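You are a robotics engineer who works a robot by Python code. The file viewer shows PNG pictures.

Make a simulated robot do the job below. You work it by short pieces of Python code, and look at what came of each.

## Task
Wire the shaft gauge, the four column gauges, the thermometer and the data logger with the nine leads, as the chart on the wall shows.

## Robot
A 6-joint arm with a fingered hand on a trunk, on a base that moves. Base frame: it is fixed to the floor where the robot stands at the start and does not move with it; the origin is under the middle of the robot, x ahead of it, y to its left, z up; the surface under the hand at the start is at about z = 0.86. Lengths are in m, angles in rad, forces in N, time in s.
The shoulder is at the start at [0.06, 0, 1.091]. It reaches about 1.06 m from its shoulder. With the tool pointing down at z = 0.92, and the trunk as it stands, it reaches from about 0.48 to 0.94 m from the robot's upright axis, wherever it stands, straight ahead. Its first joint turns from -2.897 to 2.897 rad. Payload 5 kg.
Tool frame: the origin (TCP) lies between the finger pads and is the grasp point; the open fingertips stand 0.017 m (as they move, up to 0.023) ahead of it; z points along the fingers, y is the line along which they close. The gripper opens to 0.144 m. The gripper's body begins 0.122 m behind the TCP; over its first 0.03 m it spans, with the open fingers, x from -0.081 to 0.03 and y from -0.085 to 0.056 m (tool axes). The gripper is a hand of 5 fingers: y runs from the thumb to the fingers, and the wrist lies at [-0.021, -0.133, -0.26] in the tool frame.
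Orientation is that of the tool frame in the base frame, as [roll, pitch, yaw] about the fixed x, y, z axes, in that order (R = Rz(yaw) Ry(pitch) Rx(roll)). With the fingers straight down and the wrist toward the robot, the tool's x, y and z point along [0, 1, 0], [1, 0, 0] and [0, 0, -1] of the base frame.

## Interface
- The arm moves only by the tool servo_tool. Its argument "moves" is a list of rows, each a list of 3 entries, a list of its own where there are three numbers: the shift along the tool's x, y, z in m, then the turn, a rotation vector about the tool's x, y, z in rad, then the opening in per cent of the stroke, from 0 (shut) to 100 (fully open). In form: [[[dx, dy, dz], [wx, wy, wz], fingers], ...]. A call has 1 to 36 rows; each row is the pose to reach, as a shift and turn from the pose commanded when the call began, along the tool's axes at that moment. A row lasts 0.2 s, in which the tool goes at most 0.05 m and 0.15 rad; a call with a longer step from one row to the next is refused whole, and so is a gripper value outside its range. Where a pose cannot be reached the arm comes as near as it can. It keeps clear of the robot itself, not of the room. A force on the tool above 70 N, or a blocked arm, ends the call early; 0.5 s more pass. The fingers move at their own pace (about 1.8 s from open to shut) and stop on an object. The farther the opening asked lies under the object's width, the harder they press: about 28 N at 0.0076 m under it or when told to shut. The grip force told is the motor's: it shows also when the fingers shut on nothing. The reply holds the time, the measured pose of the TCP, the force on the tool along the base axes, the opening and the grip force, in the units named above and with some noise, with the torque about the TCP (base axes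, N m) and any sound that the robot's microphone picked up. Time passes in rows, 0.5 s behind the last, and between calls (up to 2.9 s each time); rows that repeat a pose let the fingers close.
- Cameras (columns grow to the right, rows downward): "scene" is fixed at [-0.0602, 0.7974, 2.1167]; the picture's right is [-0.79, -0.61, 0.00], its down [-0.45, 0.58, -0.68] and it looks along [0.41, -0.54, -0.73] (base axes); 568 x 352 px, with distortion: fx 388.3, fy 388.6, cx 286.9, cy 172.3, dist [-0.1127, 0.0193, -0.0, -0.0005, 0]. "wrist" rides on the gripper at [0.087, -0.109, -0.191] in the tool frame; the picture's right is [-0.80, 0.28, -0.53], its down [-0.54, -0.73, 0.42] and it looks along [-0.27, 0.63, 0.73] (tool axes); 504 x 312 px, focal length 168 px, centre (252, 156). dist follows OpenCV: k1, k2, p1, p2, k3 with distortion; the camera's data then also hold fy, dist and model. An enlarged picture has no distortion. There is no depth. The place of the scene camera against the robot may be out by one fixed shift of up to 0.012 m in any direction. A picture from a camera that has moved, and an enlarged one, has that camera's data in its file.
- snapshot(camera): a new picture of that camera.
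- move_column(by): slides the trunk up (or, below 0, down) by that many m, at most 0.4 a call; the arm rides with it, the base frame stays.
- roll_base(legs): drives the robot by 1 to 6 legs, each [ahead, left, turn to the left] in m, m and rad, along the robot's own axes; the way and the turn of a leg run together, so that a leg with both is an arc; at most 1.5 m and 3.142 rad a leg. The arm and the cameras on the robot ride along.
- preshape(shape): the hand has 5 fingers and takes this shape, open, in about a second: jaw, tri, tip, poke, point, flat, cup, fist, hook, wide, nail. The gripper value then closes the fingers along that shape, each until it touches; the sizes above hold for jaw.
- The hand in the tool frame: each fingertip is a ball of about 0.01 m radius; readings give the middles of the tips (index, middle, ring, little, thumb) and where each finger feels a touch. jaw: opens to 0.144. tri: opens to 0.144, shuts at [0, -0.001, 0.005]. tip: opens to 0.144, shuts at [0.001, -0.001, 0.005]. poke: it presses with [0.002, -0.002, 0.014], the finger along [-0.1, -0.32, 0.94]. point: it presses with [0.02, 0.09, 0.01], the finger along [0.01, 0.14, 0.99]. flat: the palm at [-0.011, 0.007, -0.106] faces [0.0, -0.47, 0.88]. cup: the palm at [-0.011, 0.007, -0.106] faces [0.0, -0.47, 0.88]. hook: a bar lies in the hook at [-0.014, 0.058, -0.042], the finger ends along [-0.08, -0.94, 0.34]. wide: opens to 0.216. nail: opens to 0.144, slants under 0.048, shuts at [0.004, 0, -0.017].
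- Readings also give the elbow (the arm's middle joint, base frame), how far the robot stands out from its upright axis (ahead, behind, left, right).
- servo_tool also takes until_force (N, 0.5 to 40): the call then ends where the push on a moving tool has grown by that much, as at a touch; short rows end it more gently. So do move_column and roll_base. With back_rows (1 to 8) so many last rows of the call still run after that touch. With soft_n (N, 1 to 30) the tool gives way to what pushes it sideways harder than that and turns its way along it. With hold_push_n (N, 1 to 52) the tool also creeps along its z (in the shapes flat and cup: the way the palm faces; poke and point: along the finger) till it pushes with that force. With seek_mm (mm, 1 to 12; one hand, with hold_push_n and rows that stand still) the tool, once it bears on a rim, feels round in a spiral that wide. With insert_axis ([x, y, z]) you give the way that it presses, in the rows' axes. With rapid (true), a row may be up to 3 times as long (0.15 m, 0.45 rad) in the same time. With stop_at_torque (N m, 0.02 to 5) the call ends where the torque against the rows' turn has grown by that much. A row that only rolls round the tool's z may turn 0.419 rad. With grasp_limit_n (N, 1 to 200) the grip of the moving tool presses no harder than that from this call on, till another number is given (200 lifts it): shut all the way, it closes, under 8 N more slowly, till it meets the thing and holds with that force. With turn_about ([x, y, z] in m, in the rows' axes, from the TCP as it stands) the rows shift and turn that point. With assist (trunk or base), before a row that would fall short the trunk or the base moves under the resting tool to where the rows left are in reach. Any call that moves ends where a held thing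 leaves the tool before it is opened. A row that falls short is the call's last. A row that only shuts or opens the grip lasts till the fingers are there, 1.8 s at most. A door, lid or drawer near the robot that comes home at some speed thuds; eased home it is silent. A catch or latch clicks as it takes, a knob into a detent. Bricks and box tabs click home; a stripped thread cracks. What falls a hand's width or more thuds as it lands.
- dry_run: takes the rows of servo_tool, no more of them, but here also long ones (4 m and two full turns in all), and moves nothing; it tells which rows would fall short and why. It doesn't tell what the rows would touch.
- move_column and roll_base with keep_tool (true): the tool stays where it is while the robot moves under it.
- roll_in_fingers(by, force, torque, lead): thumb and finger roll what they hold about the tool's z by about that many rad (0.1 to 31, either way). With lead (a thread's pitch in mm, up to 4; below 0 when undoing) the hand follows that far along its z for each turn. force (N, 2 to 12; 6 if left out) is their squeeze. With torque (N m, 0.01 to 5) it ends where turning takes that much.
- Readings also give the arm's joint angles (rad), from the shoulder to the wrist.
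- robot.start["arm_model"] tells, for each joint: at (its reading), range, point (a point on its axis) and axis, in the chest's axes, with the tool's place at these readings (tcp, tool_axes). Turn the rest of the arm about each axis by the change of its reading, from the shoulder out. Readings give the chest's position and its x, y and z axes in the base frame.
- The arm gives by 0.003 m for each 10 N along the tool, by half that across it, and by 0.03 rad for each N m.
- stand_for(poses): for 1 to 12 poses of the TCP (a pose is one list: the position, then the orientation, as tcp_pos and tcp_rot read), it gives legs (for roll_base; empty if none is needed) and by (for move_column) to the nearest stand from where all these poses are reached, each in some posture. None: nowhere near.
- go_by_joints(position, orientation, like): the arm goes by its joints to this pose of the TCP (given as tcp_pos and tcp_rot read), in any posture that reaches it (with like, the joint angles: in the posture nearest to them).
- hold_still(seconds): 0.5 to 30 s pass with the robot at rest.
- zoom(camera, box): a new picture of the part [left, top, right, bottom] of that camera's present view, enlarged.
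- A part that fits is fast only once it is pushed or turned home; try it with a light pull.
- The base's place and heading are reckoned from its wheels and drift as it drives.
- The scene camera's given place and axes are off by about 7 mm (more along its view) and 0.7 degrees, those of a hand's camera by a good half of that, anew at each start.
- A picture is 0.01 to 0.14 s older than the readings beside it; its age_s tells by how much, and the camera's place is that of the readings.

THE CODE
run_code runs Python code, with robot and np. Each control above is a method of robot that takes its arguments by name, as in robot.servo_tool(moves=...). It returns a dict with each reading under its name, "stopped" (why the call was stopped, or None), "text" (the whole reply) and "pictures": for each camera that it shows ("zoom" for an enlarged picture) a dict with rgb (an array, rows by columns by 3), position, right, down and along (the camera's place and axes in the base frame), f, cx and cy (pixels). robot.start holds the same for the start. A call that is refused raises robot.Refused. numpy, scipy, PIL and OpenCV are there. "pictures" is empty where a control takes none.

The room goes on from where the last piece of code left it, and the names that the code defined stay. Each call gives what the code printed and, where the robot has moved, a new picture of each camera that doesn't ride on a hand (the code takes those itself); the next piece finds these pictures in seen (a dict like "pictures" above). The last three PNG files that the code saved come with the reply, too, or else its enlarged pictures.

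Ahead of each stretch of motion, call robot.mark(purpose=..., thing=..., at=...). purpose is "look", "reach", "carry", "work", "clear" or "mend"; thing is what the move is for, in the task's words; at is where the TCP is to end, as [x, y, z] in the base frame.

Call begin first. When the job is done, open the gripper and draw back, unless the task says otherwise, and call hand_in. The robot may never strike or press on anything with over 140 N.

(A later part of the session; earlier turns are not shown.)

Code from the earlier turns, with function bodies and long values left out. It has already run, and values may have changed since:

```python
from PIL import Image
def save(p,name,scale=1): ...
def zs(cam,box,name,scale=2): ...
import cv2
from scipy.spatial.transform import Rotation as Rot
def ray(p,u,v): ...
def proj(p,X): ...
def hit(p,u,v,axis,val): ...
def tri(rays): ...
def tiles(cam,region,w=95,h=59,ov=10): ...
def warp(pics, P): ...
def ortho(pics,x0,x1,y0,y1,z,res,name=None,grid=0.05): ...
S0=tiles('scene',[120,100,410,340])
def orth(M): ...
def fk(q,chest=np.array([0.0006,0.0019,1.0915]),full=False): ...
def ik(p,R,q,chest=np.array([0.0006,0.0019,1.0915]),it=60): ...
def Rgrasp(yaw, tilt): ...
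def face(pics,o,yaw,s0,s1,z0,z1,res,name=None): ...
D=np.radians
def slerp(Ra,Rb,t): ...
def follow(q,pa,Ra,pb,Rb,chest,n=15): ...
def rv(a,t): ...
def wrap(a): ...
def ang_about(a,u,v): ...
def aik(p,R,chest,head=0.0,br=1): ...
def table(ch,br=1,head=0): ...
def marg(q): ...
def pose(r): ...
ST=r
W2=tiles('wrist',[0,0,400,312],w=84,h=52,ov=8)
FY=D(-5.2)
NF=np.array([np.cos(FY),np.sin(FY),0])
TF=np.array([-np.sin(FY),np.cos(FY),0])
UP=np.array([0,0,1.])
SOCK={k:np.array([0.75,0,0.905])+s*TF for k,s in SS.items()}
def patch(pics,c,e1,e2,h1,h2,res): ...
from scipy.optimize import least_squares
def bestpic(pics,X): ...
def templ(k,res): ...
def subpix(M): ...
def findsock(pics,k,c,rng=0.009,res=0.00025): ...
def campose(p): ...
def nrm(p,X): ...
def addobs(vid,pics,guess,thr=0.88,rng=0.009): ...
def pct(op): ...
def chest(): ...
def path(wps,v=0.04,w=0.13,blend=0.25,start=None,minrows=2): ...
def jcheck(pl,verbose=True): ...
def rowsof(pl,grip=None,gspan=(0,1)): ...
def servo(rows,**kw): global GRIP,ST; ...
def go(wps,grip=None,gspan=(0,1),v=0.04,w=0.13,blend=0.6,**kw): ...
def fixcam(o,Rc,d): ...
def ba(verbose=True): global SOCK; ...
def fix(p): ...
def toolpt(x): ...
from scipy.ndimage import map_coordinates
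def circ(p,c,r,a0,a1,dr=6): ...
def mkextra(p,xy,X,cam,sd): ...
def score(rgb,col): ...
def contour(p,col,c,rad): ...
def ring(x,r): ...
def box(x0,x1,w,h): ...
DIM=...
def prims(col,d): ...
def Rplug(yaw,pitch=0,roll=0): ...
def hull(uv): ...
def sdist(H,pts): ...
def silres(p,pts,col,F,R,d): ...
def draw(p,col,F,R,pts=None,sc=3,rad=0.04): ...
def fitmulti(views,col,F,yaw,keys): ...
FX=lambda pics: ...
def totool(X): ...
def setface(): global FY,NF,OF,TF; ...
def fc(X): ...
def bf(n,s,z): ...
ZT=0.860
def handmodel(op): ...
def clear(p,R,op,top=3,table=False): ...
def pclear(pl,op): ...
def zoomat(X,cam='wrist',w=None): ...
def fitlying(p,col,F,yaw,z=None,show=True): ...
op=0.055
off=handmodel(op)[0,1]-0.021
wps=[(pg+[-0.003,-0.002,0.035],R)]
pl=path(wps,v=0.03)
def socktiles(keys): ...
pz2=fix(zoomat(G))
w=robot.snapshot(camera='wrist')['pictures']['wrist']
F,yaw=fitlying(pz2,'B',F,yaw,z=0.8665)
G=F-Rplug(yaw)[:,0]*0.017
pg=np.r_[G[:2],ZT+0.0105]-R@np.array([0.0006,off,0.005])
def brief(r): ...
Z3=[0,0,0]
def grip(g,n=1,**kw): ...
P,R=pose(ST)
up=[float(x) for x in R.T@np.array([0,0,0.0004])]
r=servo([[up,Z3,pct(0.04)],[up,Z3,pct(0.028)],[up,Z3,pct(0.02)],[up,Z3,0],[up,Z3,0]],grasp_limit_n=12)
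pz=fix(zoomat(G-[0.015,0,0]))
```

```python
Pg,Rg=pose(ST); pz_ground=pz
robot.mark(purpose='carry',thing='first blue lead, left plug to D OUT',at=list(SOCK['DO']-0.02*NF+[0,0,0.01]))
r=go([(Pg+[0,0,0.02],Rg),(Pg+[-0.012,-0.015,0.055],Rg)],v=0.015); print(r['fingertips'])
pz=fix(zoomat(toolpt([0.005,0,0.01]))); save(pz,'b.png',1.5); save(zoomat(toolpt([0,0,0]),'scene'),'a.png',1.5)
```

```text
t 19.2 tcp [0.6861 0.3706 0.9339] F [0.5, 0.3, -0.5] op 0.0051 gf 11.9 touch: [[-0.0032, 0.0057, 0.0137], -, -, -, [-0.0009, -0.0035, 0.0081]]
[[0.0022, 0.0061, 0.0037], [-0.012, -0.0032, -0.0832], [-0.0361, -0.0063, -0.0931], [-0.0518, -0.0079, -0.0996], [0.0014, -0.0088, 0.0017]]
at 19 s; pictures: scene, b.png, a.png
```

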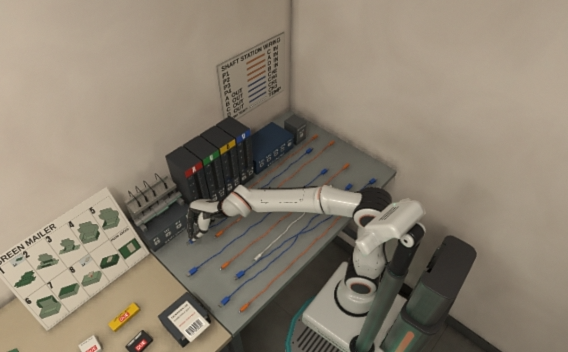

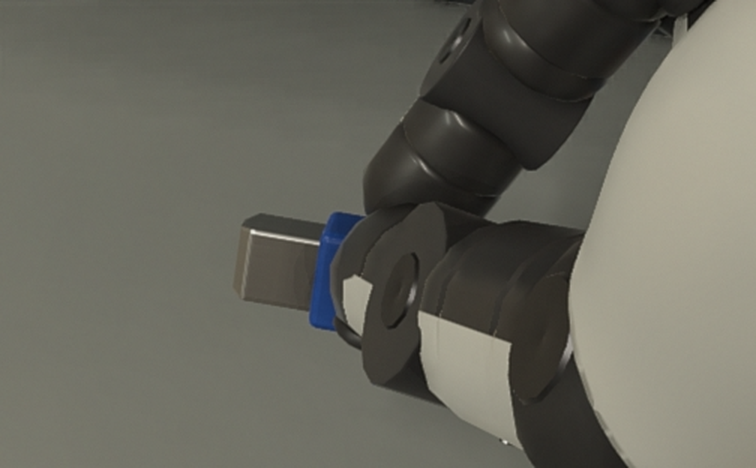

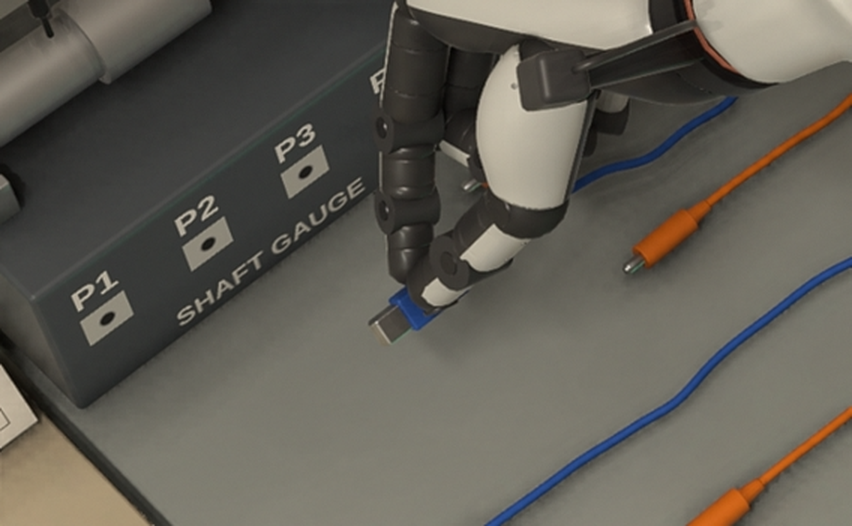

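```python
P,R=pose(ST); print(fc(P))
tgt=bf(0.090,0.372,0.893)
robot.mark(purpose='mend',thing='first blue lead, left plug: set down to grip anew',at=list(bf(0.087,0.372,0.88)))
r=go([(tgt,Rg)],v=0.015)
r=go([(bf(0.087,0.372,0.879),Rg)],v=0.002,until_force=2.0)
pz=fix(zoomat(toolpt([0.005,0,0.01]))); save(pz,'b.png',1.2)
```

```text
[0.0954 0.364  0.9339]
t 20.7 tcp [0.693  0.3784 0.8915] F [1.0, 1.0, 0.4] op 0.0051 gf 12.1 touch: [[-0.0028, 0.0057, 0.0145], -, -, -, [-0.0012, -0.0031, 0.0079]]
t 22.6 tcp [0.6939 0.3793 0.8865] F [0.8, 0.6, 0.7] op 0.0051 gf 12.3 touch: [[-0.0028, 0.0062, 0.0144], -, -, -, [-0.0016, -0.0026, 0.0079]] stopped in row 7: the force on the tool changed by as much as was asked; the commanded pose now lies on the row's line, as far along as the tool got
at 23 s; pictures: scene, b.png
```

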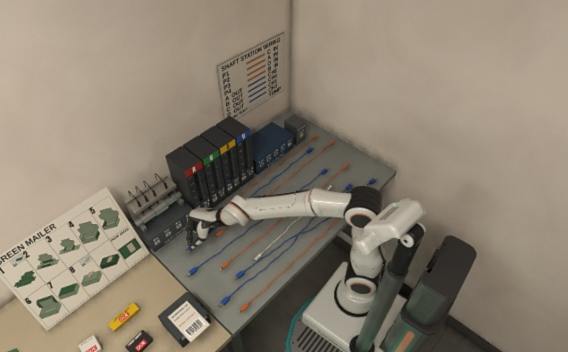

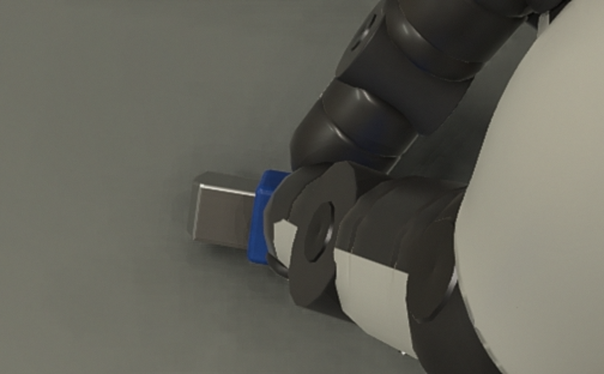

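```python
P,R=pose(ST); R0g=Rgrasp(D(80),0)
pl=[(P+NF*0.001*i+[0,0,-0.0003*i],R,0) for i in (1,2,3,3)]
pl2=path([(P+NF*0.002+[0,0,0.003],R0g)],start=pl[-1][:2],w=0.12)
jcheck(pl+pl2); print(pclear(pl+pl2,0.032))
rows=rowsof(pl+pl2,pct(0.032),(0,0.3)); r=servo(rows); print(r['fingertips'])
pz=fix(zoomat(toolpt([0.005,0,0.02]))); save(pz,'b.png',1.2); save(zoomat(toolpt([0,0,0]),'scene'),'a.png',1.2)
```

```text
rows 11 ok True dq [0.04 0.04 0.   0.07 0.16 0.13 0.07] min [-0.58  0.04  0.    1.66 -0.85  0.33  0.72] max [-0.38  0.22  0.    2.   -0.11  0.99  0.88]
((0.0122, 'shaft', 9), 10)
t 25.6 tcp [0.6969 0.3784 0.8883] F [-0.2, -0.2, -0.4] op 0.0313 gf 0.0
[[0.0011, 0.0274, 0.006], [-0.0133, -0.0059, -0.0665], [-0.0361, -0.0096, -0.0784], [-0.0522, -0.0123, -0.0874], [-0.0002, -0.0282, 0.0041]]
at 26 s; pictures: scene, b.png, a.png
```

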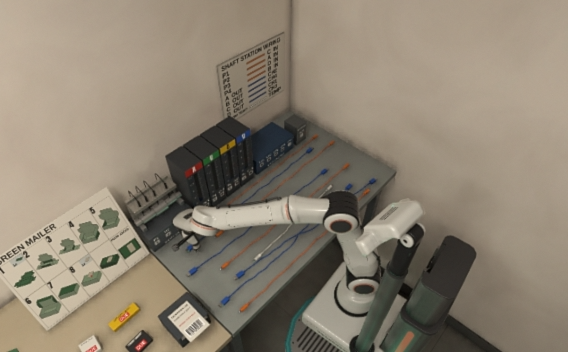

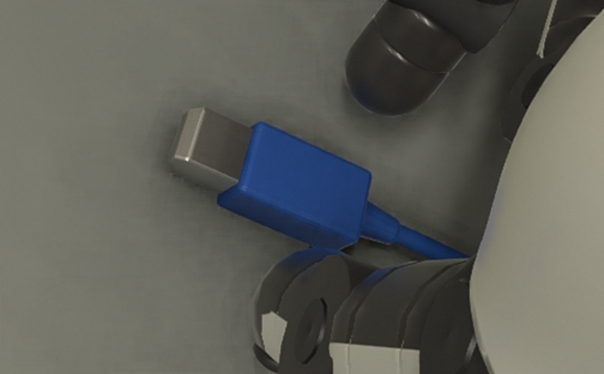

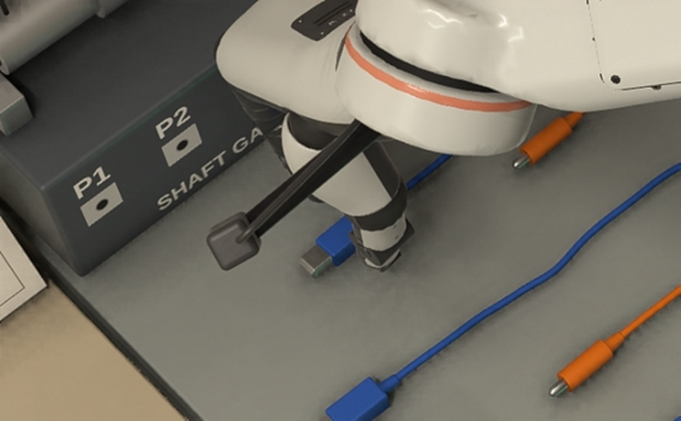

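```python
F,yaw=fitlying(pz,'B',toolpt([0.017,0,0.02]),D(82),z=0.8655)
Image.fromarray(draw(pz,'B',F,Rplug(yaw))).save('a.png')
R=Rgrasp(yaw,0); G=F-Rplug(yaw)[:,0]*0.016
pg=np.r_[G[:2],ZT+0.0168]-R@np.array([0.0006,-0.001,0]); print(pg,clear(pg,R,0.032))
robot.mark(purpose='reach',thing='first blue lead, left plug',at=list(pg))
r=go([(pg+[0,0,0.005],R),(pg+[0,0,-0.003],R)],v=0.003,until_force=2.5,blend=0.2)
r=grip(0,3,grasp_limit_n=5,hold_push_n=3); print(r['fingertips'])
pz=fix(zoomat(toolpt([0.005,0,0.01]))); save(pz,'b.png',1.2)
```

```text
lying [0.6995 0.3975 0.8655] yaw 86.8 nsz [0.0843 0.3919 0.8655] med 0.00017
[0.6996 0.3808 0.8768] [(0.0085, 'shaft', 9), (0.0341, 'cols', 42), (0.0435, 'shafttop', 9)]
t 27.7 tcp [0.6997 0.3819 0.878 ] F [0.4, -0.3, -0.4] op 0.0344 gf 0.0 touch: [-, -, -, -, [0.0049, -0.032, 0.018]] stopped in row 8: the force on the tool changed by as much as was asked; the commanded pose now lies on the row's line, as far along as the tool got
t 29.8 tcp [0.6994 0.3817 0.878 ] F [0.1, -0.9, 2.9] op 0.0098 gf 5.0 mean force: [-0.01, -0.37, 2.98] touch: [[0.0024, 0.0098, 0.0091], -, -, -, [-0.0003, -0.0095, 0.0056]]
[[0.001, 0.0149, 0.0059], [-0.0115, -0.0049, -0.0798], [-0.0345, -0.0073, -0.0898], [-0.0518, -0.0083, -0.0973], [-0.0001, -0.0186, 0.0045]]
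at 30 s; pictures: scene, a.png, b.png
```

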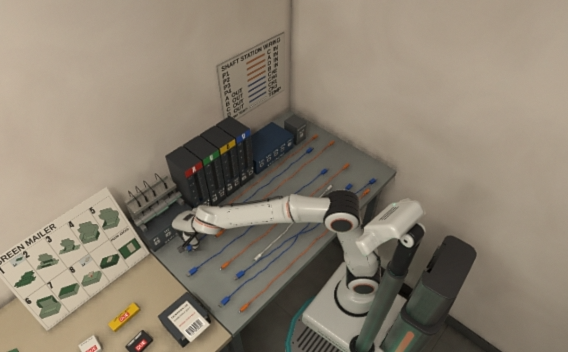

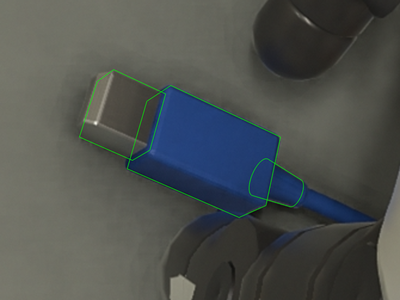

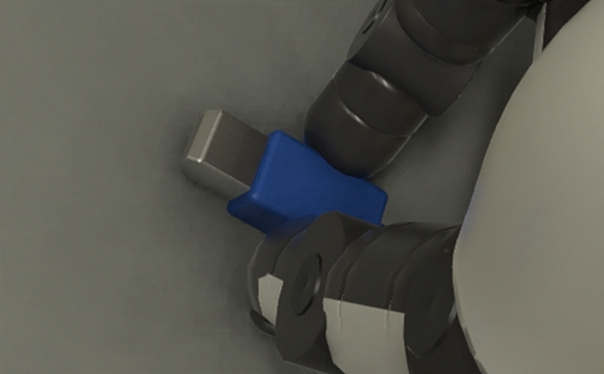

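```python
AXP=np.array([0.0005,0,0.0055])
def pivot(th,rise=0.0,step=0.13):
    P,R=pose(ST); c=P+R@AXP; n=int(np.ceil(th/step))+1; pl=[]
    wt=np.ones(n); wt[0]=wt[-1]=0.55; ts=np.cumsum(wt)/wt.sum()*th
    for t in ts:
        Rn=R@rv(np.array([0,1.,0]),t); dz=0.0125*np.cos(t)+0.0083*np.sin(t)-0.0125+rise
        pl.append((c+[0,0,dz]-Rn@AXP,Rn,0))
    return pl
robot.mark(purpose='carry',thing='first blue lead, left plug to D OUT',at=list(SOCK['DO']-0.02*NF+[0,0,0.01]))
pl=pivot(D(38),0.0005); jcheck(pl); print(pclear(pl,0.012),clear(*pl[-1][:2],0.012,table=True))
r=servo(rowsof(pl)); print(r['fingertips'])
pz=fix(zoomat(toolpt([0.005,0,0.01]))); save(pz,'b.png',1.2); ps_=fix(zoomat(toolpt([0,0,0]),'scene')); save(ps_,'a.png',1.2)
```

```text
rows 7 ok True dq [0.05 0.04 0.   0.06 0.43 0.12 0.38] min [-0.55  0.09  0.    1.7  -0.77  0.37 -0.44] max [-0.26  0.21  0.    2.02  0.94  0.87  0.69]
((0.0133, 'shaft', 9), 6) [(0.0053, 'table', 15), (0.0133, 'shaft', 9), (0.0223, 'cols', 42)]
t 31.7 tcp [0.698  0.3767 0.8767] F [0.1, -0.5, 1.7] op 0.0099 gf 5.1 touch: [[0.0008, 0.0074, 0.0062], -, -, -, [0.0002, -0.0083, 0.0049]]
[[0.0011, 0.0136, 0.0052], [-0.0124, -0.0033, -0.0796], [-0.0352, -0.008, -0.0914], [-0.0523, -0.0084, -0.098], [0.0009, -0.0172, 0.0045]]
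at 32 s; pictures: scene, b.png, a.png
```

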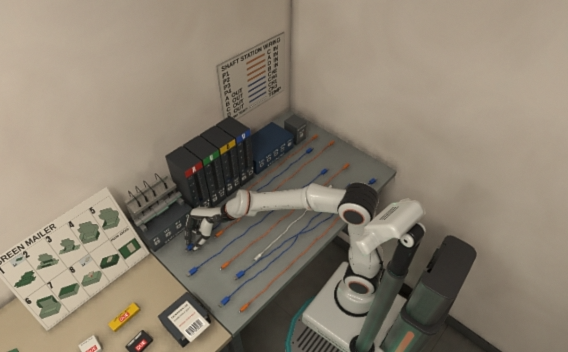

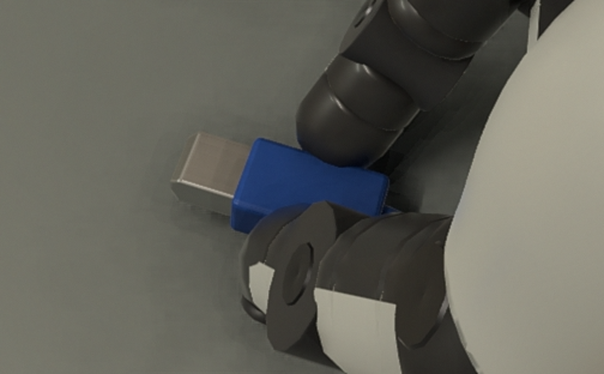

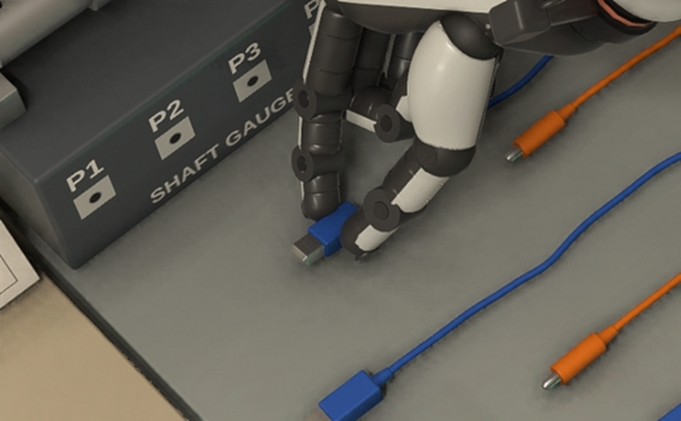

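```python
Pg,Rg=pose(ST); pz_piv=pz; ps_piv=ps_
r=go([(Pg+[0,0,0.02],Rg),(Pg+[-0.006,-0.015,0.055],Rg)],v=0.012); print(r['fingertips'])
pz=fix(zoomat(toolpt([0.005,0,0.01]))); save(pz,'b.png',1.2); ps_=fix(zoomat(toolpt([0,0,0]),'scene')); save(ps_,'a.png',1.2)
```

```text
t 33.7 tcp [0.6921 0.3626 0.9331] F [-0.1, -1.2, 0.3] op 0.0099 gf 5.1 touch: [[0.0013, 0.0075, 0.0061], -, -, -, [-0.0012, -0.009, 0.0054]]
[[0.0011, 0.0136, 0.0052], [-0.0124, -0.0033, -0.0796], [-0.0352, -0.008, -0.0914], [-0.0523, -0.0084, -0.098], [0.0003, -0.0171, 0.0039]]
at 34 s; pictures: scene, b.png, a.png
```

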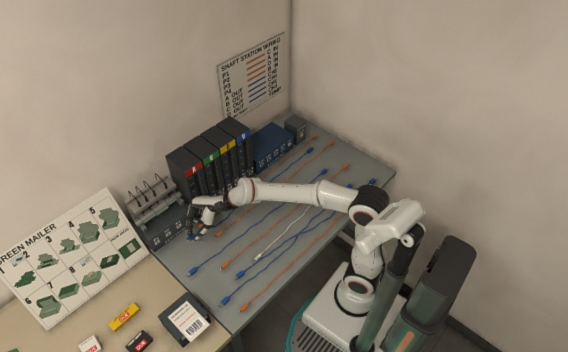

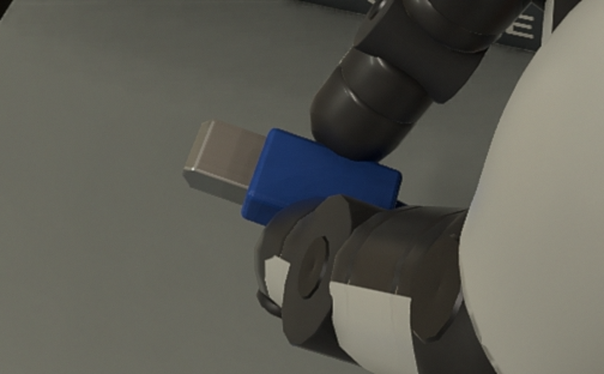

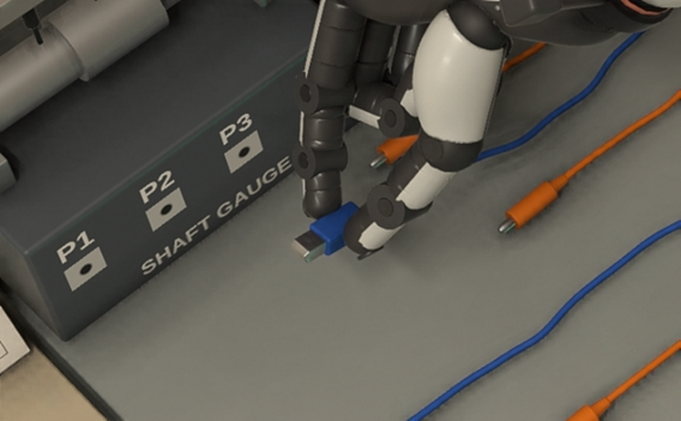

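```python
DIM['B'].update(wp=0.0061,hp=0.0038,Lp=0.0115); DIM['O'].update(rp=0.0027); DIM['W'].update(rp=0.0018)
def samples(col,d,co):
    # co: camera centre in plug frame. returns points, tangents, weights (plug frame)
    Pn=[];Tn=[];Wn=[]
    def line(a,b,w,n=None):
        a=np.array(a,float);b=np.array(b,float); n=n or 8
        for t in np.linspace(0.12,0.88,n): Pn.append(a+(b-a)*t); Tn.append((b-a)/np.linalg.norm(b-a)); Wn.append(w)
    def rbox(lo,hi,f,skipback=False):
        lo=np.array(lo);hi=np.array(hi); c=(lo+hi)/2; h=(hi-lo)/2
        for ax in range(3):
            i,j=[k for k in range(3) if k!=ax]
            for si in(-1,1):
                for sj in(-1,1):
                    if skipback and ax!=0 and si<0: continue
                    m=c.copy(); m[i]+=si*(h[i]-f); m[j]+=sj*(h[j]-f); v=co-m; v[ax]=0; v/=np.linalg.norm(v)
                    vi=v[i]*si>0; vj=v[j]*sj>0
                    if not(vi or vj): continue
                    n=np.zeros(3)
                    if vi and vj: n[i]=si*0.7071; n[j]=sj*0.7071; w=0.4
                    else:
                        n[i]=abs(v[j])*si; n[j]=abs(v[i])*sj; w=1
                    a=m+n*f; b=a.copy(); a[ax]=lo[ax]+f; b[ax]=hi[ax]-f; line(a,b,w,14 if h[ax]>0.01 else 8)
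    def cyl(x0,x1,r0,r1,n):
        v=co.copy(); v[0]=0; v/=np.linalg.norm(v); s=np.array([0,-v[2],v[1]])
        for sg in(-1,1): line(np.array([x0,0,0])+sg*r0*s,np.array([x1,0,0])+sg*r1*s,1,n)
        return v,s
    def arc(x,r,v,s,a0,a1,w,n=12):
        for a in np.linspace(a0,a1,n): Pn.append(np.array([x,0,0])+r*(np.cos(a)*v+np.sin(a)*s)); Tn.append(-np.sin(a)*v+np.cos(a)*s); Wn.append(w)
    if col=='B':
        rbox([-d['L'],-d['w'],-d['r']],[0,d['w'],d['r']],0.001); rbox([0,-d['wp'],-d['hp']],[d['Lp'],d['wp'],d['hp']],0.0005,True)
    else:
        v,s=cyl(0,-d['L'],d['r'],d['r'],16); cyl(0,d['Lp']-d['rp'],d['rp'],d['rp'],8)
        if co[0]>0: arc(0,d['r']-0.0002,v,s,1.7,4.58,1); arc(0,d['r']-0.0002,v,s,-1.3,1.3,0.4); arc(-d['L'],d['r']-0.0002,v,s,-1.3,1.3,1)
        else: arc(0,d['r']-0.0002,v,s,-1.3,1.3,1); arc(-d['L'],d['r']-0.0002,v,s,1.7,4.58,1)
        c=np.array([d['Lp']-d['rp'],0,0]); u=co-c; u/=np.linalg.norm(u); e=np.array([1.,0,0]); e-=u*(u@e); e/=np.linalg.norm(e); s2=np.cross(u,e)
        for a in np.linspace(-1.2,1.2,8): Pn.append(c+d['rp']*(np.cos(a)*e+np.sin(a)*s2)); Tn.append(-np.sin(a)*e+np.cos(a)*s2); Wn.append(0.7)
    return np.array(Pn),np.array(Tn),np.array(Wn)
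def visible(col,d,Pn,co):
    v=co-Pn; v/=np.linalg.norm(v,axis=1)[:,None]; Q=Pn[:,None]+v[:,None]*np.linspace(0.001,0.02,40)[None,:,None]; e=0.0003
    if col=='B':
        ins=((Q[...,0]<-e)&(Q[...,0]>-d['L']+e)&(abs(Q[...,1])<d['w']-e)&(abs(Q[...,2])<d['r']-e))|((Q[...,0]>0)&(Q[...,0]<d['Lp']-e)&(abs(Q[...,1])<d['wp']-e)&(abs(Q[...,2])<d['hp']-e))
    else:
        rr=np.hypot(Q[...,1],Q[...,2]); ins=((Q[...,0]<-e)&(Q[...,0]>-d['L']+e)&(rr<d['r']-e))|((Q[...,0]>0)&(Q[...,0]<d['Lp']-e)&(rr<d['rp']-e))
    ins|=(Q[...,0]<-d['L'])&(Q[...,0]>-d['L']-0.009)&(np.hypot(Q[...,1],Q[...,2])<0.0042)
    return ~ins.any(1)
def occluders():
    P,R=pose(ST); S=handmodel(ST['opening']+0.001); S[:,3]+=0.0012; S[15:25,3]+=0.001; return np.c_[P+S[:,:3]@R.T,S[:,3]]
def track(pics,col,F,R,prior=None,occ=None,dims=(),sched=(0.0025,0.0015,0.001,0.0006,0.0005),lying=False,verbose=True):
    d=dict(DIM[col]); F=np.array(F,float); d0=np.array([d[k] for k in dims])
    G=[cv2.GaussianBlur(np.asarray(p['rgb']).astype(np.float32),(0,0),0.7) for p in pics]
    for rng in sched:
        data=[]
        for p,g in zip(pics,G):
            co=R.T@(p['position']-F); Pn,Tn,Wn=samples(col,d,co); ok=visible(col,d,Pn,co); X=F+Pn@R.T
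            if occ is not None:
                v=p['position']-X; v/=np.linalg.norm(v,axis=1)[:,None]; w_=occ[None,:,:3]-X[:,None]; t=np.maximum((w_*v[:,None]).sum(2),0)
                ok&=(np.linalg.norm(w_-t[...,None]*v[:,None],axis=2)>occ[None,:,3]).all(1)
            sc=p['f']/((F-p['position'])@p['along']); uv=proj(p,X); tt=proj(p,X+1e-4*Tn@R.T)-uv; tt/=np.linalg.norm(tt,axis=1)[:,None]; nn=np.c_[-tt[:,1],tt[:,0]]
            k=max(rng*sc,1.2); s=np.arange(-k-0.5,k+0.51,0.125); prof=0
            for o in(-0.8,0,0.8):
                Q=uv[:,None]+nn[:,None]*s[None,:,None]+tt[:,None]*o
                prof=prof+np.stack([map_coordinates(g[...,c],[Q[...,1]-0.5,Q[...,0]-0.5],order=1,mode='nearest') for c in range(3)],-1)/3
            gr=np.linalg.norm(prof[:,8:]-prof[:,:-8],axis=2); s=s[4:-4]; i=np.argmax(gr*np.exp(-0.5*(s/k)**2*0.7),1); gm=gr[np.arange(len(i)),i]
            ok&=(gm>2.0)&(i>0)&(i<len(s)-1); wt=Wn*np.minimum(gm/8,1)*min(1,sc/2500)
            data.append((p,co,ok,uv+nn*s[i][:,None],nn,wt,sc))
        def unp(x):
            dd=dict(d); dd.update(zip(dims,x[6:]+np.array([d[k] for k in dims]))); return F+x[:3],R@Rot.from_rotvec(x[3:6]/0.02).as_matrix(),dd
        def f(x):
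            F2,R2,dd=unp(x); r=[]
            for p,co,ok,tg,nn,wt,sc in data:
                Pn=samples(col,dd,co)[0] if dims else PN[id(p)]
                if len(Pn)!=len(ok): Pn=PN[id(p)]
                e=((proj(p,F2+Pn@R2.T)-tg)*nn).sum(1)/sc; c=rng*0.35; r.append((np.sign(e)*c*np.sqrt(np.log1p((e/c)**2))*wt/0.0002)[ok])
            if prior: r.append(prior(F2,R2))
            if dims: r.append((np.array([dd[k] for k in dims])-d0)/0.001)
            return np.concatenate(r)
        PN={id(p):samples(col,d,co)[0] for p,co,*_ in data}
        s=least_squares(f,np.zeros(6+len(dims)),x_scale=1e-3,max_nfev=12,diff_step=None); F,R,d=unp(s.x)
    C=np.sqrt(np.diag(np.linalg.pinv(s.jac.T@s.jac)))
    if verbose: print('n',[int(x[2].sum()) for x in data],'rms %.2f'%np.sqrt(np.mean(s.fun**2)),'sd mm',(C[:3]*1000).round(1),'deg',np.degrees(C[3:6]/0.02).round(1),{k:round(float(d[k]),4) for k in dims})
    global LASTFIT; LASTFIT=data
    return F,R,d
def draw2(p,col,F,R,d=None,rad=0.032,size=(480,360)):
    d=d or DIM[col]; sc=4; im=cv2.resize(np.asarray(p['rgb']).astype(np.uint8),None,fx=sc,fy=sc,interpolation=cv2.INTER_CUBIC)
    co=R.T@(p['position']-F); Pn=samples(col,d,co)[0]; ok=visible(col,d,Pn,co); s=p['f']*sc/((F-p['position'])@p['along'])
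    for u,v in proj(p,F+Pn[ok]@R.T)*sc: cv2.circle(im,(int(u*16-8),int(v*16-8)),int(16*max(0.7,s*0.00017)),(0,255,0),-1,cv2.LINE_AA,4)
    u,v=proj(p,F-R[:,0]*0.007)*sc; rp=rad*s
    return np.array(Image.fromarray(im).crop((u-rp,v-rp*0.75,u+rp,v+rp*0.75)).resize(size,Image.LANCZOS))
def ypr(R): e=Rot.from_matrix(R).as_euler('xyz'); return np.degrees([e[2],-e[1],e[0]]).round(1)
def lyingprior(col,sd=0.002): return lambda F,R:np.r_[(F[2]-ZT-DIM[col]['r'])/0.0001,R[2,0]/sd,R[2,1]/sd]
F0=np.array([0.7163,0.4027,0.8655]); 
Fa,Ra,d=track([pz2],'B',F0,Rplug(D(85.3)),lyingprior('B'),dims=('L','w','r','Lp','wp','hp')); print(Fa,ypr(Ra)); DIM['B'].update(d)
Fb,Rb,_=track([pz2],'B',Fa,Ra,lambda F,R:np.r_[(F[2]-ZT-0.0055)/0.0001]); print(Fb,ypr(Rb))
P,R=pose(ST)
def inhand(col,pics,tilt=None,dist=0.017,F=None,Rp=None,sdyaw=4,sched=(0.003,0.002,0.001,0.0006,0.0005)):
    P,R=pose(ST); ft=np.array(ST['fingertips']); mid=(ft[0]+ft[4])/2+[0,0.0005,0]
    if F is None:
        Rp=rv(np.array([0,1.,0]),-tilt)@np.diag([1.,-1,-1]); F=mid+Rp[:,0]*dist-Rp[:,2]*0.005
    def pr(F2,R2):
        Ft=R.T@(F2-P); Rt=R.T@R2; m=Rt.T@(mid-Ft)
        return np.r_[m[1]/0.0007,(m[2]-0.005)/0.002,Rt[1,0]/D(sdyaw),Rt[1,2]/D(10 if col=='B' else 0.3)]
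    F2,R2,_=track(pics,col,P+R@F,R@Rp,pr,occluders(),sched=sched)
    Ft=R.T@(F2-P); Rt=R.T@R2; print('in hand: front',Ft,'pinch in plug',Rt.T@(mid-Ft),'tilt %.1f skew %.1f roll %.1f'%(np.degrees(np.arctan2(Rt[2,0],Rt[0,0])),np.degrees(np.arcsin(Rt[1,0])),np.degrees(np.arcsin(Rt[1,2]))),'base ypr',ypr(R2))
    return Ft,Rt
Ft,Rt=inhand('B',[pz],D(18),0.016); Ft2,Rt2=inhand('B',[pz,ps_],F=Ft,Rp=Rt)
Image.fromarray(np.hstack([draw2(pz2,'B',Fa,Ra),draw2(pz,'B',P+R@Ft,R@Rt),draw2(ps_,'B',P+R@Ft,R@Rt)])).save('a.png')
```

```text
n [112] rms 0.43 sd mm [0.1 0.1 0.1] deg [0.1 0.1 0.2] {'L': 0.0282, 'w': 0.0079, 'r': 0.0059, 'Lp': 0.0116, 'wp': 0.007, 'hp': 0.0026}
[0.7169 0.4029 0.8653] [85.4 -0.  -0. ]
n [111] rms 0.37 sd mm [0.1 0.1 0.1] deg [0.8 0.7 0.4] {}
[0.7168 0.4028 0.8655] [85.  -0.9 -0.4]
n [0] rms 0.00 sd mm [1.6 0.4 1.1] deg [10.   2.8  4. ] {}
in hand: front [ 0.0144 -0.0013  0.0142] pinch in plug [-0.016 -0.     0.005] tilt 18.0 skew 0.0 roll 0.0 base ypr [86.9 19.8 -0.1]
n [0, 94] rms 0.33 sd mm [0.7 0.4 1.1] deg [1.5 0.6 0.6] {}
in hand: front [ 0.0167 -0.0018  0.0122] pinch in plug [-0.0176  0.0004  0.0026] tilt 17.2 skew -3.4 roll -0.8 base ypr [90.5 20.6 -2.1]
at 34 s; pictures: a.png
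```

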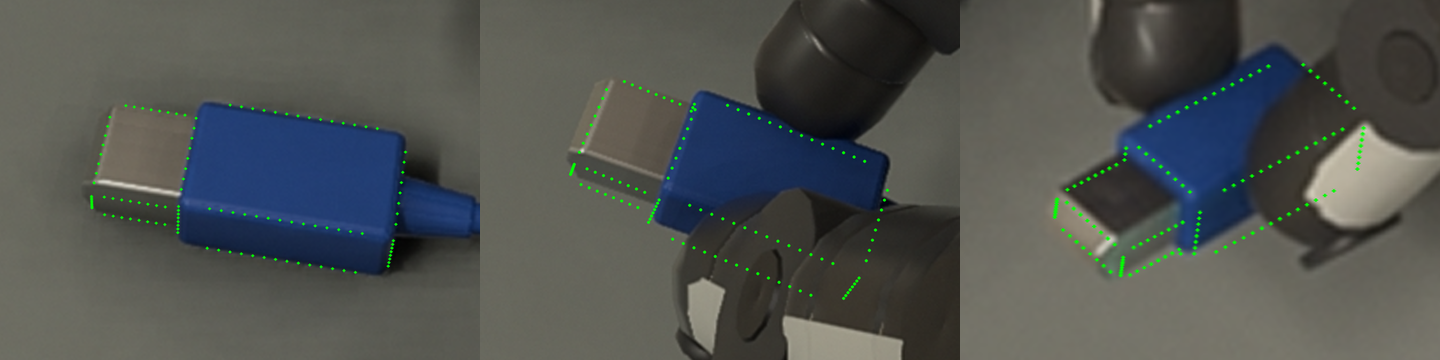

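```python
def occluders():
    P,R=pose(ST); S=handmodel(ST['opening']+0.001)[:-8]; S[:,3]+=0.0008; return np.c_[P+S[:,:3]@R.T,S[:,3]]
DIM['B'].update(L=0.028,w=0.008,r=0.0058,wp=0.0061,hp=0.0038,Lp=0.0115)
Fa,Ra,d=track([pz2],'B',Fa,Ra,lyingprior('B'),dims=('L','w','r','Lp','wp','hp'),sched=(0.0008,0.0005,0.0005)); print(Fa,ypr(Ra)); DIM['B'].update(d)
Ft,Rt=inhand('B',[pz],F=Ft2,Rp=Rt2,sched=(0.0015,0.001,0.0006,0.0005)); Ft2,Rt2=inhand('B',[pz,ps_],F=Ft,Rp=Rt,sched=(0.001,0.0006))
Image.fromarray(np.hstack([draw2(pz2,'B',Fa,Ra,rad=0.024,size=(700,525)),draw2(pz,'B',P+R@Ft,R@Rt,rad=0.024,size=(700,525))])).save('a.png')
```

```text
n [108] rms 0.38 sd mm [0.1 0.1 0.1] deg [0.1 0.1 0.2] {'L': 0.0282, 'w': 0.0079, 'r': 0.0059, 'Lp': 0.0114, 'wp': 0.0061, 'hp': 0.0042}
[0.7167 0.4029 0.8658] [85.4 -0.   0. ]
n [66] rms 0.40 sd mm [0.3 0.2 0.6] deg [1.5 1.1 0.5] {}
in hand: front [0.0141 0.0003 0.0153] pinch in plug [-0.0163  0.0016  0.0053] tilt 21.5 skew -1.2 roll -3.8 base ypr [88.2 16.3 -4.2]
n [73, 84] rms 0.49 sd mm [0.1 0.1 0.2] deg [1.1 0.6 0.4] {}
in hand: front [ 0.0145 -0.0001  0.0144] pinch in plug [-0.0163  0.0015  0.0047] tilt 19.5 skew -1.9 roll -2.4 base ypr [88.9 18.3 -3.1]
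at 34 s; pictures: a.png
```

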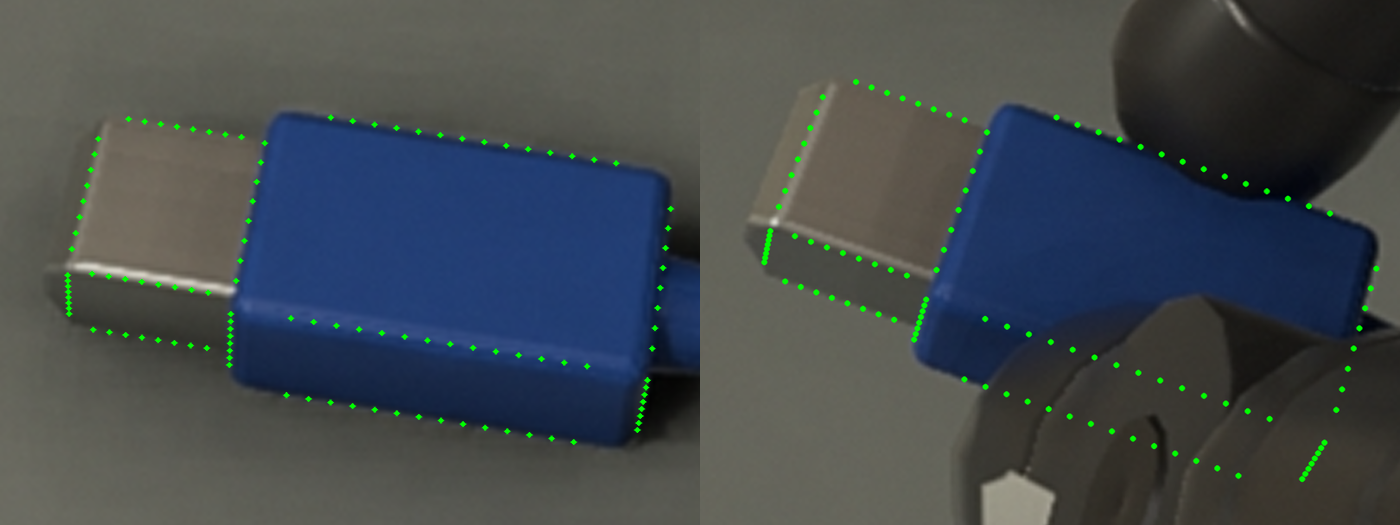

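```python
Fq,Rq=None,None
P,R=pose(ST)
robot.mark(purpose='mend',thing='first blue lead, left plug: level it in the pinch',at=list(Pg))
tg=np.r_[P[:2],Pg[2]]
print(clear(tg,Rg,0.012))
r=go([(tg+[0,0,0.012],Rg),(tg+[0,0,0.0005],Rg)],v=0.012,blend=0.3)
Ft,Rt=inhand('B',[fix(zoomat(toolpt([0.005,0,0.01])))],D(28),0.016)
r=grip(0,2,grasp_limit_n=18); print(r['fingertips'])
pz=fix(zoomat(toolpt([0.005,0,0.01]))); Ft,Rt=inhand('B',[pz],F=Ft,Rp=Rt); P,R=pose(ST)
Image.fromarray(draw2(pz,'B',P+R@Ft,R@Rt)).save('a.png')
```

```text
[(0.019, 'shaft', 9), (0.0278, 'cols', 42), (0.054, 'shafttop', 9)]
t 35.6 tcp [0.6936 0.3613 0.8784] F [-0.4, 0.1, 2.0] op 0.0099 gf 4.9 touch: [[0.0016, 0.007, 0.0063], -, -, -, [-0.0002, -0.0091, 0.0054]]
n [68] rms 0.73 sd mm [0.3 0.1 0.6] deg [1.7 1.  0.3] {}
in hand: front [0.0132 0.0008 0.0212] pinch in plug [-0.0183 -0.0022  0.0088] tilt 27.7 skew 2.4 roll -21.4 base ypr [ 84.4  10.1 -21.1]
t 36.4 tcp [0.6935 0.3615 0.8785] F [0.2, 0.9, 1.6] op 0.0096 gf 17.8 mean force: [-0.18, 0.3, 1.66] touch: [[0.0004, 0.0072, 0.0057], -, -, -, [-0.0005, -0.009, 0.0047]]
[[0.0009, 0.0131, 0.006], [-0.0117, -0.0028, -0.0817], [-0.0361, -0.0065, -0.0918], [-0.0535, -0.0083, -0.0989], [0.0013, -0.017, 0.0042]]
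n [51] rms 0.43 sd mm [0.5 0.2 0.6] deg [2.4 0.9 0.5] {}
in hand: front [ 0.0133 -0.0018  0.0201] pinch in plug [-0.0179 -0.0005  0.0072] tilt 28.8 skew -0.2 roll -1.6 base ypr [87.1  8.9 -1.6]
at 36 s; pictures: scene, a.png
```

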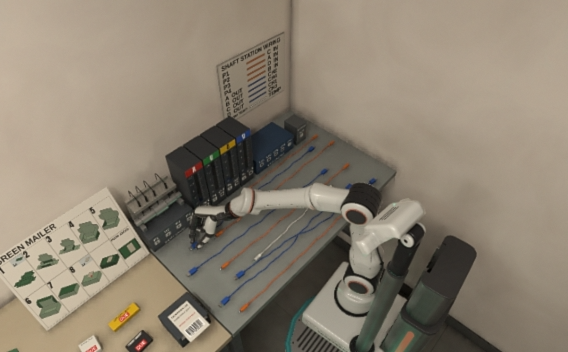

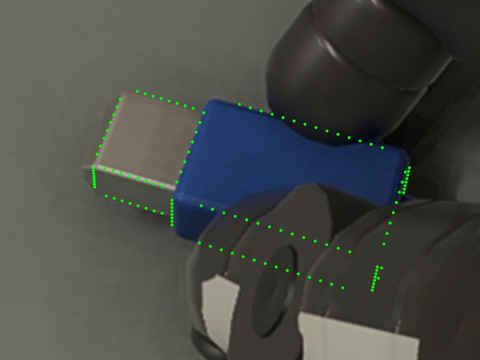

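```python
from scipy.spatial import ConvexHull
DIM['B'].update(Lp=0.013,wp=0.006,hp=0.004,ch=0.0015)
_samples0=samples
def samples(col,d,co):
    if col!='B': return _samples0(col,d,co)
    dd=dict(d); dd['Lp']=d['Lp']-d['ch']+0.0003; Pn,Tn,Wn=_samples0(col,dd,co)
    k=(Pn[:,0]>dd['Lp']-0.0009)&(abs(Tn[:,0])<0.5); Pn,Tn,Wn=Pn[~k],Tn[~k],Wn[~k]
    Wn=np.where((Pn[:,0]>0)&(Wn<1),0.15,Wn)
    x1=d['Lp']-d['ch']; V=np.vstack([box(0,x1,d['wp']-0.0002,d['hp']-0.0002),box(d['Lp'],d['Lp'],d['wp']-d['ch'],d['hp']-d['ch'])[:4]])
    u=co/np.linalg.norm(co); e1=np.cross(u,[1,0,0]); e1/=np.linalg.norm(e1); e2=np.cross(u,e1); W_=V-co; uv=np.c_[W_@e1,W_@e2]/-(W_@u)[:,None]
    h=ConvexHull(uv).vertices; ex=[]
    for i,j in zip(h,np.roll(h,-1)):
        if min(V[i,0],V[j,0])>x1-1e-6:
            l=np.linalg.norm(V[j]-V[i])
            for t in np.linspace(0.2,0.8,6 if l>0.004 else 2): ex.append((V[i]+(V[j]-V[i])*t,(V[j]-V[i])/l))
    return np.vstack([Pn,[e[0] for e in ex]]),np.vstack([Tn,[e[1] for e in ex]]),np.r_[Wn,np.ones(len(ex))]
def visible(col,d,Pn,co,_v=visible):
    dd=dict(d)
    if col=='B': dd['Lp']=d['Lp']-d['ch']
    else: dd['Lp']=d['Lp']-d['rp']
    return _v(col,dd,Pn,co)
Fa,Ra,d=track([pz2],'B',Fa,Ra,lyingprior('B'),dims=('L','w','r','Lp','wp','hp'),sched=(0.0006,0.0005,0.0005)); print(Fa,ypr(Ra)); DIM['B'].update(d)
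def colourfit(p,col,F,R,prior,occ):
    d=dict(DIM[col]); 
    if col=='B': d.update(w=d['w']-0.0002,r=d['r']-0.0002)
    pts=contour(p,col,F-R[:,0]*0.012,0.02)
    if occ is not None:
        uv=proj(p,occ[:,:3]); rr=occ[:,3]*p['f']/((occ[:,:3]-p['position'])@p['along']); pts=pts[(np.linalg.norm(pts[:,None]-uv[None],axis=2)>rr[None]).all(1)]
    for c in (0.002,0.0007):
        def f(x):
            F2=F+x[:3]; R2=R@Rot.from_rotvec(x[3:]/0.02).as_matrix(); e=silres(p,pts,col,F2,R2,d)
            return np.r_[np.sign(e)*c*np.sqrt(np.log1p((e/c)**2))/0.0002*np.sqrt(20/max(len(pts),20)),prior(F2,R2)]
        x=least_squares(f,np.zeros(6),x_scale=1e-3,max_nfev=20).x; F=F+x[:3]; R=R@Rot.from_rotvec(x[3:]/0.02).as_matrix()
    return F,R
def inhand(col,pics=None,tilt=D(28),dist=0.017,F=None,Rp=None,sdyaw=3,sdtilt=8,show=None):
    P,R=pose(ST); ft=np.array(ST['fingertips']); mid=(ft[0]+ft[4])/2+[0,0.0008,0]
    if pics is None: pics=[fix(zoomat(toolpt([0.008,0,0.012])))]
    if F is None:
        Rp=rv(np.array([0,1.,0]),-tilt)@np.diag([1.,-1,-1]); F=mid+Rp[:,0]*dist-Rp[:,2]*0.005
    t0=np.arctan2(Rp[2,0],Rp[0,0])
    def pr(F2,R2,k=1):
        Ft=R.T@(F2-P); Rt=R.T@R2; m=Rt.T@(mid-Ft)
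        return np.r_[m[1]/0.0007,(m[2]-0.005)/0.0015,Rt[1,0]/D(sdyaw),Rt[1,2]/D(6/k if col=='B' else 0.3),(np.arctan2(Rt[2,0],Rt[0,0])-t0)/D(sdtilt)]
    occ=occluders(); F2,R2=P+R@F,R@Rp
    if col!='W': F2,R2=colourfit(pics[0],col,F2,R2,lambda a,b:pr(a,b,3),occ)
    F2,R2,_=track(pics,col,F2,R2,pr,occ,sched=(0.001,0.0007,0.0005,0.0005) if col!='W' else (0.003,0.002,0.001,0.0006,0.0005))
    Ft=R.T@(F2-P); Rt=R.T@R2; print('in hand: front',Ft,'pinch in plug',Rt.T@(mid-Ft),'tilt %.1f skew %.1f roll %.1f'%(np.degrees(np.arctan2(Rt[2,0],Rt[0,0])),np.degrees(np.arcsin(Rt[1,0])),np.degrees(np.arcsin(Rt[1,2]))),'base ypr',ypr(R2))
    if show: Image.fromarray(np.hstack([draw2(p,col,F2,R2,rad=0.03) for p in pics])).save(show)
    return Ft,Rt
Ft,Rt=inhand('B',[pz])
robot.mark(purpose='carry',thing='first blue lead, left plug to D OUT',at=list(SOCK['DO']-0.02*NF+[0,0,0.01]))
P,R=pose(ST)
r=go([(P+[0,0,0.02],R),(P+[-0.012,-0.01,0.045],R)],v=0.012); print(r['fingertips'])
pz=fix(zoomat(toolpt([0.008,0,0.012]))); ps_=fix(zoomat(toolpt([0,0,0]),'scene'))
Ft,Rt=inhand('B',[pz]); Ft,Rt=inhand('B',[pz,ps_],show='a.png')
```

```text
n [102] rms 0.38 sd mm [0.1 0.1 0.1] deg [0.1 0.1 0.2] {'L': 0.0281, 'w': 0.0079, 'r': 0.0059, 'Lp': 0.0131, 'wp': 0.0065, 'hp': 0.0035}
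[0.7166 0.4029 0.8659] [85.4 -0.  -0. ]
n [70] rms 0.44 sd mm [0.3 0.1 0.5] deg [1.8 0.7 0.4] {}
in hand: front [ 0.0129 -0.0016  0.0208] pinch in plug [-0.0181 -0.0004  0.0076] tilt 30.6 skew -1.0 roll -1.8 base ypr [87.8  7.2 -1.9]
t 38.1 tcp [0.6808 0.3526 0.9214] F [0.1, 0.3, -0.8] op 0.0082 gf 17.7 touch: [[-0.0004, 0.0053, 0.0064], -, -, -, [-0.0013, -0.0085, 0.0056]]
[[0.0009, 0.0131, 0.006], [-0.0123, -0.0025, -0.0835], [-0.0361, -0.0062, -0.0929], [-0.053, -0.0083, -0.1003], [-0.0011, -0.016, 0.0034]]
n [62] rms 0.54 sd mm [0.3 0.2 0.6] deg [1.8 0.9 0.5] {}
in hand: front [ 0.0137 -0.0011  0.0185] pinch in plug [-0.0186  0.0002  0.0059] tilt 27.7 skew -5.0 roll -9.6 base ypr [ 92.   10.  -10.6]
n [62, 63] rms 0.50 sd mm [0.1 0.1 0.3] deg [1.2 0.7 0.4] {}
in hand: front [ 0.0143 -0.002   0.0167] pinch in plug [-0.0184 -0.0006  0.0039] tilt 27.7 skew -5.1 roll -12.8 base ypr [ 92.1  10.  -13.8]
at 38 s; pictures: scene, a.png
```

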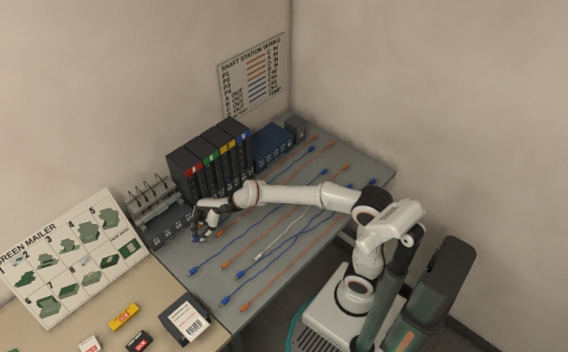

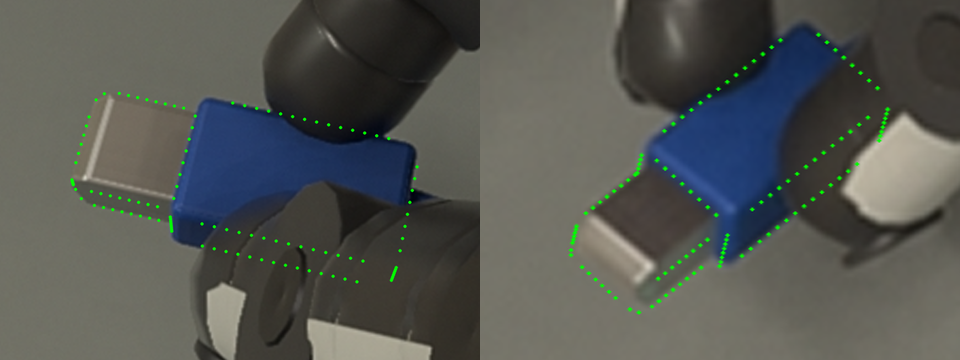

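```python
r=robot.hold_still(seconds=1.0); ST=r; brief(r); print(r['fingertips'])
pz=fix(zoomat(toolpt([0.008,0,0.012]))); ps_=fix(zoomat(toolpt([0,0,0]),'scene'))
Ft,Rt=inhand('B',[pz],F=Ft,Rp=Rt); Ft,Rt=inhand('B',[pz,ps_],F=Ft,Rp=Rt,show='a.png')
```

```text
t 39.1 tcp [0.6809 0.3527 0.9213] F [-0.2, 0.7, 0.2] op 0.0070 gf 8.0 mean force: [0.22, 0.13, -0.25] touch: [[0.0009, 0.0068, 0.0072], -, -, -, [-0.0003, -0.0098, 0.0071]]
[[0.0004, 0.0138, 0.0068], [-0.0123, -0.0025, -0.0835], [-0.0361, -0.0062, -0.0929], [-0.0529, -0.0071, -0.0999], [0.0014, -0.0176, 0.0041]]
n [58] rms 0.43 sd mm [0.3 0.2 0.6] deg [1.9 0.9 0.5] {}
in hand: front [ 0.0147 -0.0003  0.0186] pinch in plug [-0.0182  0.0005  0.0055] tilt 27.2 skew -1.5 roll -8.5 base ypr [88.4 10.5 -8.8]
n [59, 70] rms 0.41 sd mm [0.1 0.1 0.2] deg [1.3 0.7 0.4] {}
in hand: front [ 0.0153 -0.0011  0.0168] pinch in plug [-0.018  -0.0002  0.0036] tilt 27.1 skew -1.7 roll -11.5 base ypr [ 88.6  10.7 -11.9]
at 39 s; pictures: scene, a.png
```

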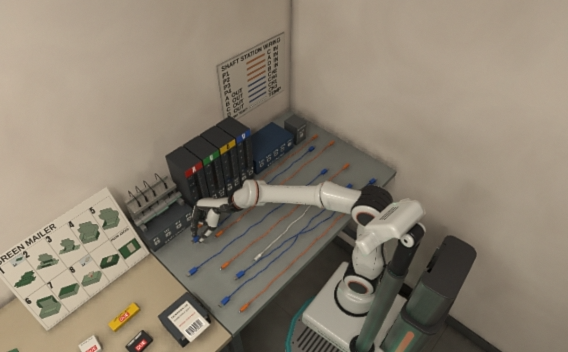

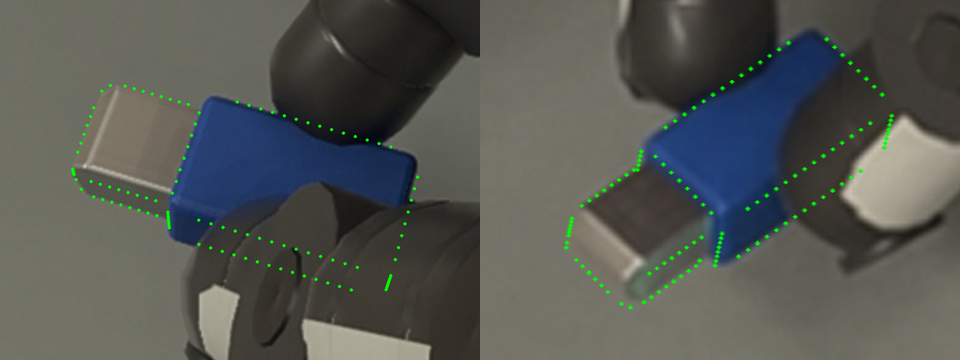

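```python
def plugpose(k,col,Ft,Rt,gap,dy=0,dz=0,roll=0,pitch=0,yaw=0):
    # tool pose that puts the plug's tip 'gap' before the plate of socket k
    Rp=Rplug(FY+yaw,pitch,roll); tip=SOCK[k]-NF*gap+TF*dy+UP*dz; R=Rp@Rt.T
    return tip-Rp[:,0]*DIM[col]['Lp']-R@Ft,R
pt,Rtg=plugpose('DO','B',Ft,Rt,0.015)
print(clear(*plugpose('DO','B',Ft,Rt,-0.013),0.012))
P,R=pose(ST)
wps=[(bf(0.10,0.22,0.93),slerp(R,Rtg,0.55)),(bf(0.085,0.04,0.925),Rtg),(pt,Rtg)]
pl=path(wps,v=0.03,w=0.11,blend=0.8); jcheck(pl); print(pclear(pl,0.012))
r=go(wps,v=0.03,w=0.11,blend=0.8); print(r['fingertips'])
pz=fix(zoomat(toolpt([0.008,0,0.012])))
Ft,Rt=inhand('B',[pz],F=Ft,Rp=Rt,show='a.png')
w=robot.snapshot(camera='wrist')['pictures']['wrist']; save(w,'b.png',2)
```

```text
[(0.0081, 'cols', 15), (0.0133, 'logger', 2), (0.1981, 'back', 15)]
rows 19 ok True dq [0.06 0.04 0.   0.04 0.27 0.09 0.35] min [-0.31 -0.19  0.    1.87 -0.97  0.38 -0.32] max [0.02 0.02 0.   2.14 0.75 1.21 1.89]
((0.0301, 'shaft', 9), 0)
t 42.2 tcp [0.668  0.1579 0.9288] F [0.7, 0.0, 0.6] op 0.0000 gf 12.4 stopped in row 14: the held thing left the tool; the commanded pose is now the measured one
[[0.0016, 0.0078, 0.0057], [-0.0114, -0.006, -0.0666], [-0.0364, -0.0107, -0.0785], [-0.0517, -0.0116, -0.0884], [-0.0002, -0.0113, 0.0051]]
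n [17] rms 0.55 sd mm [1.3 0.1 1.8] deg [1.8 0.8 0.3] {}
in hand: front [0.1325 0.0013 0.0857] pinch in plug [-0.1543 -0.      0.0052] tilt 29.4 skew 0.8 roll -0.8 base ypr [19.   2.2  9.9]
at 42 s; pictures: scene, a.png, b.png
```

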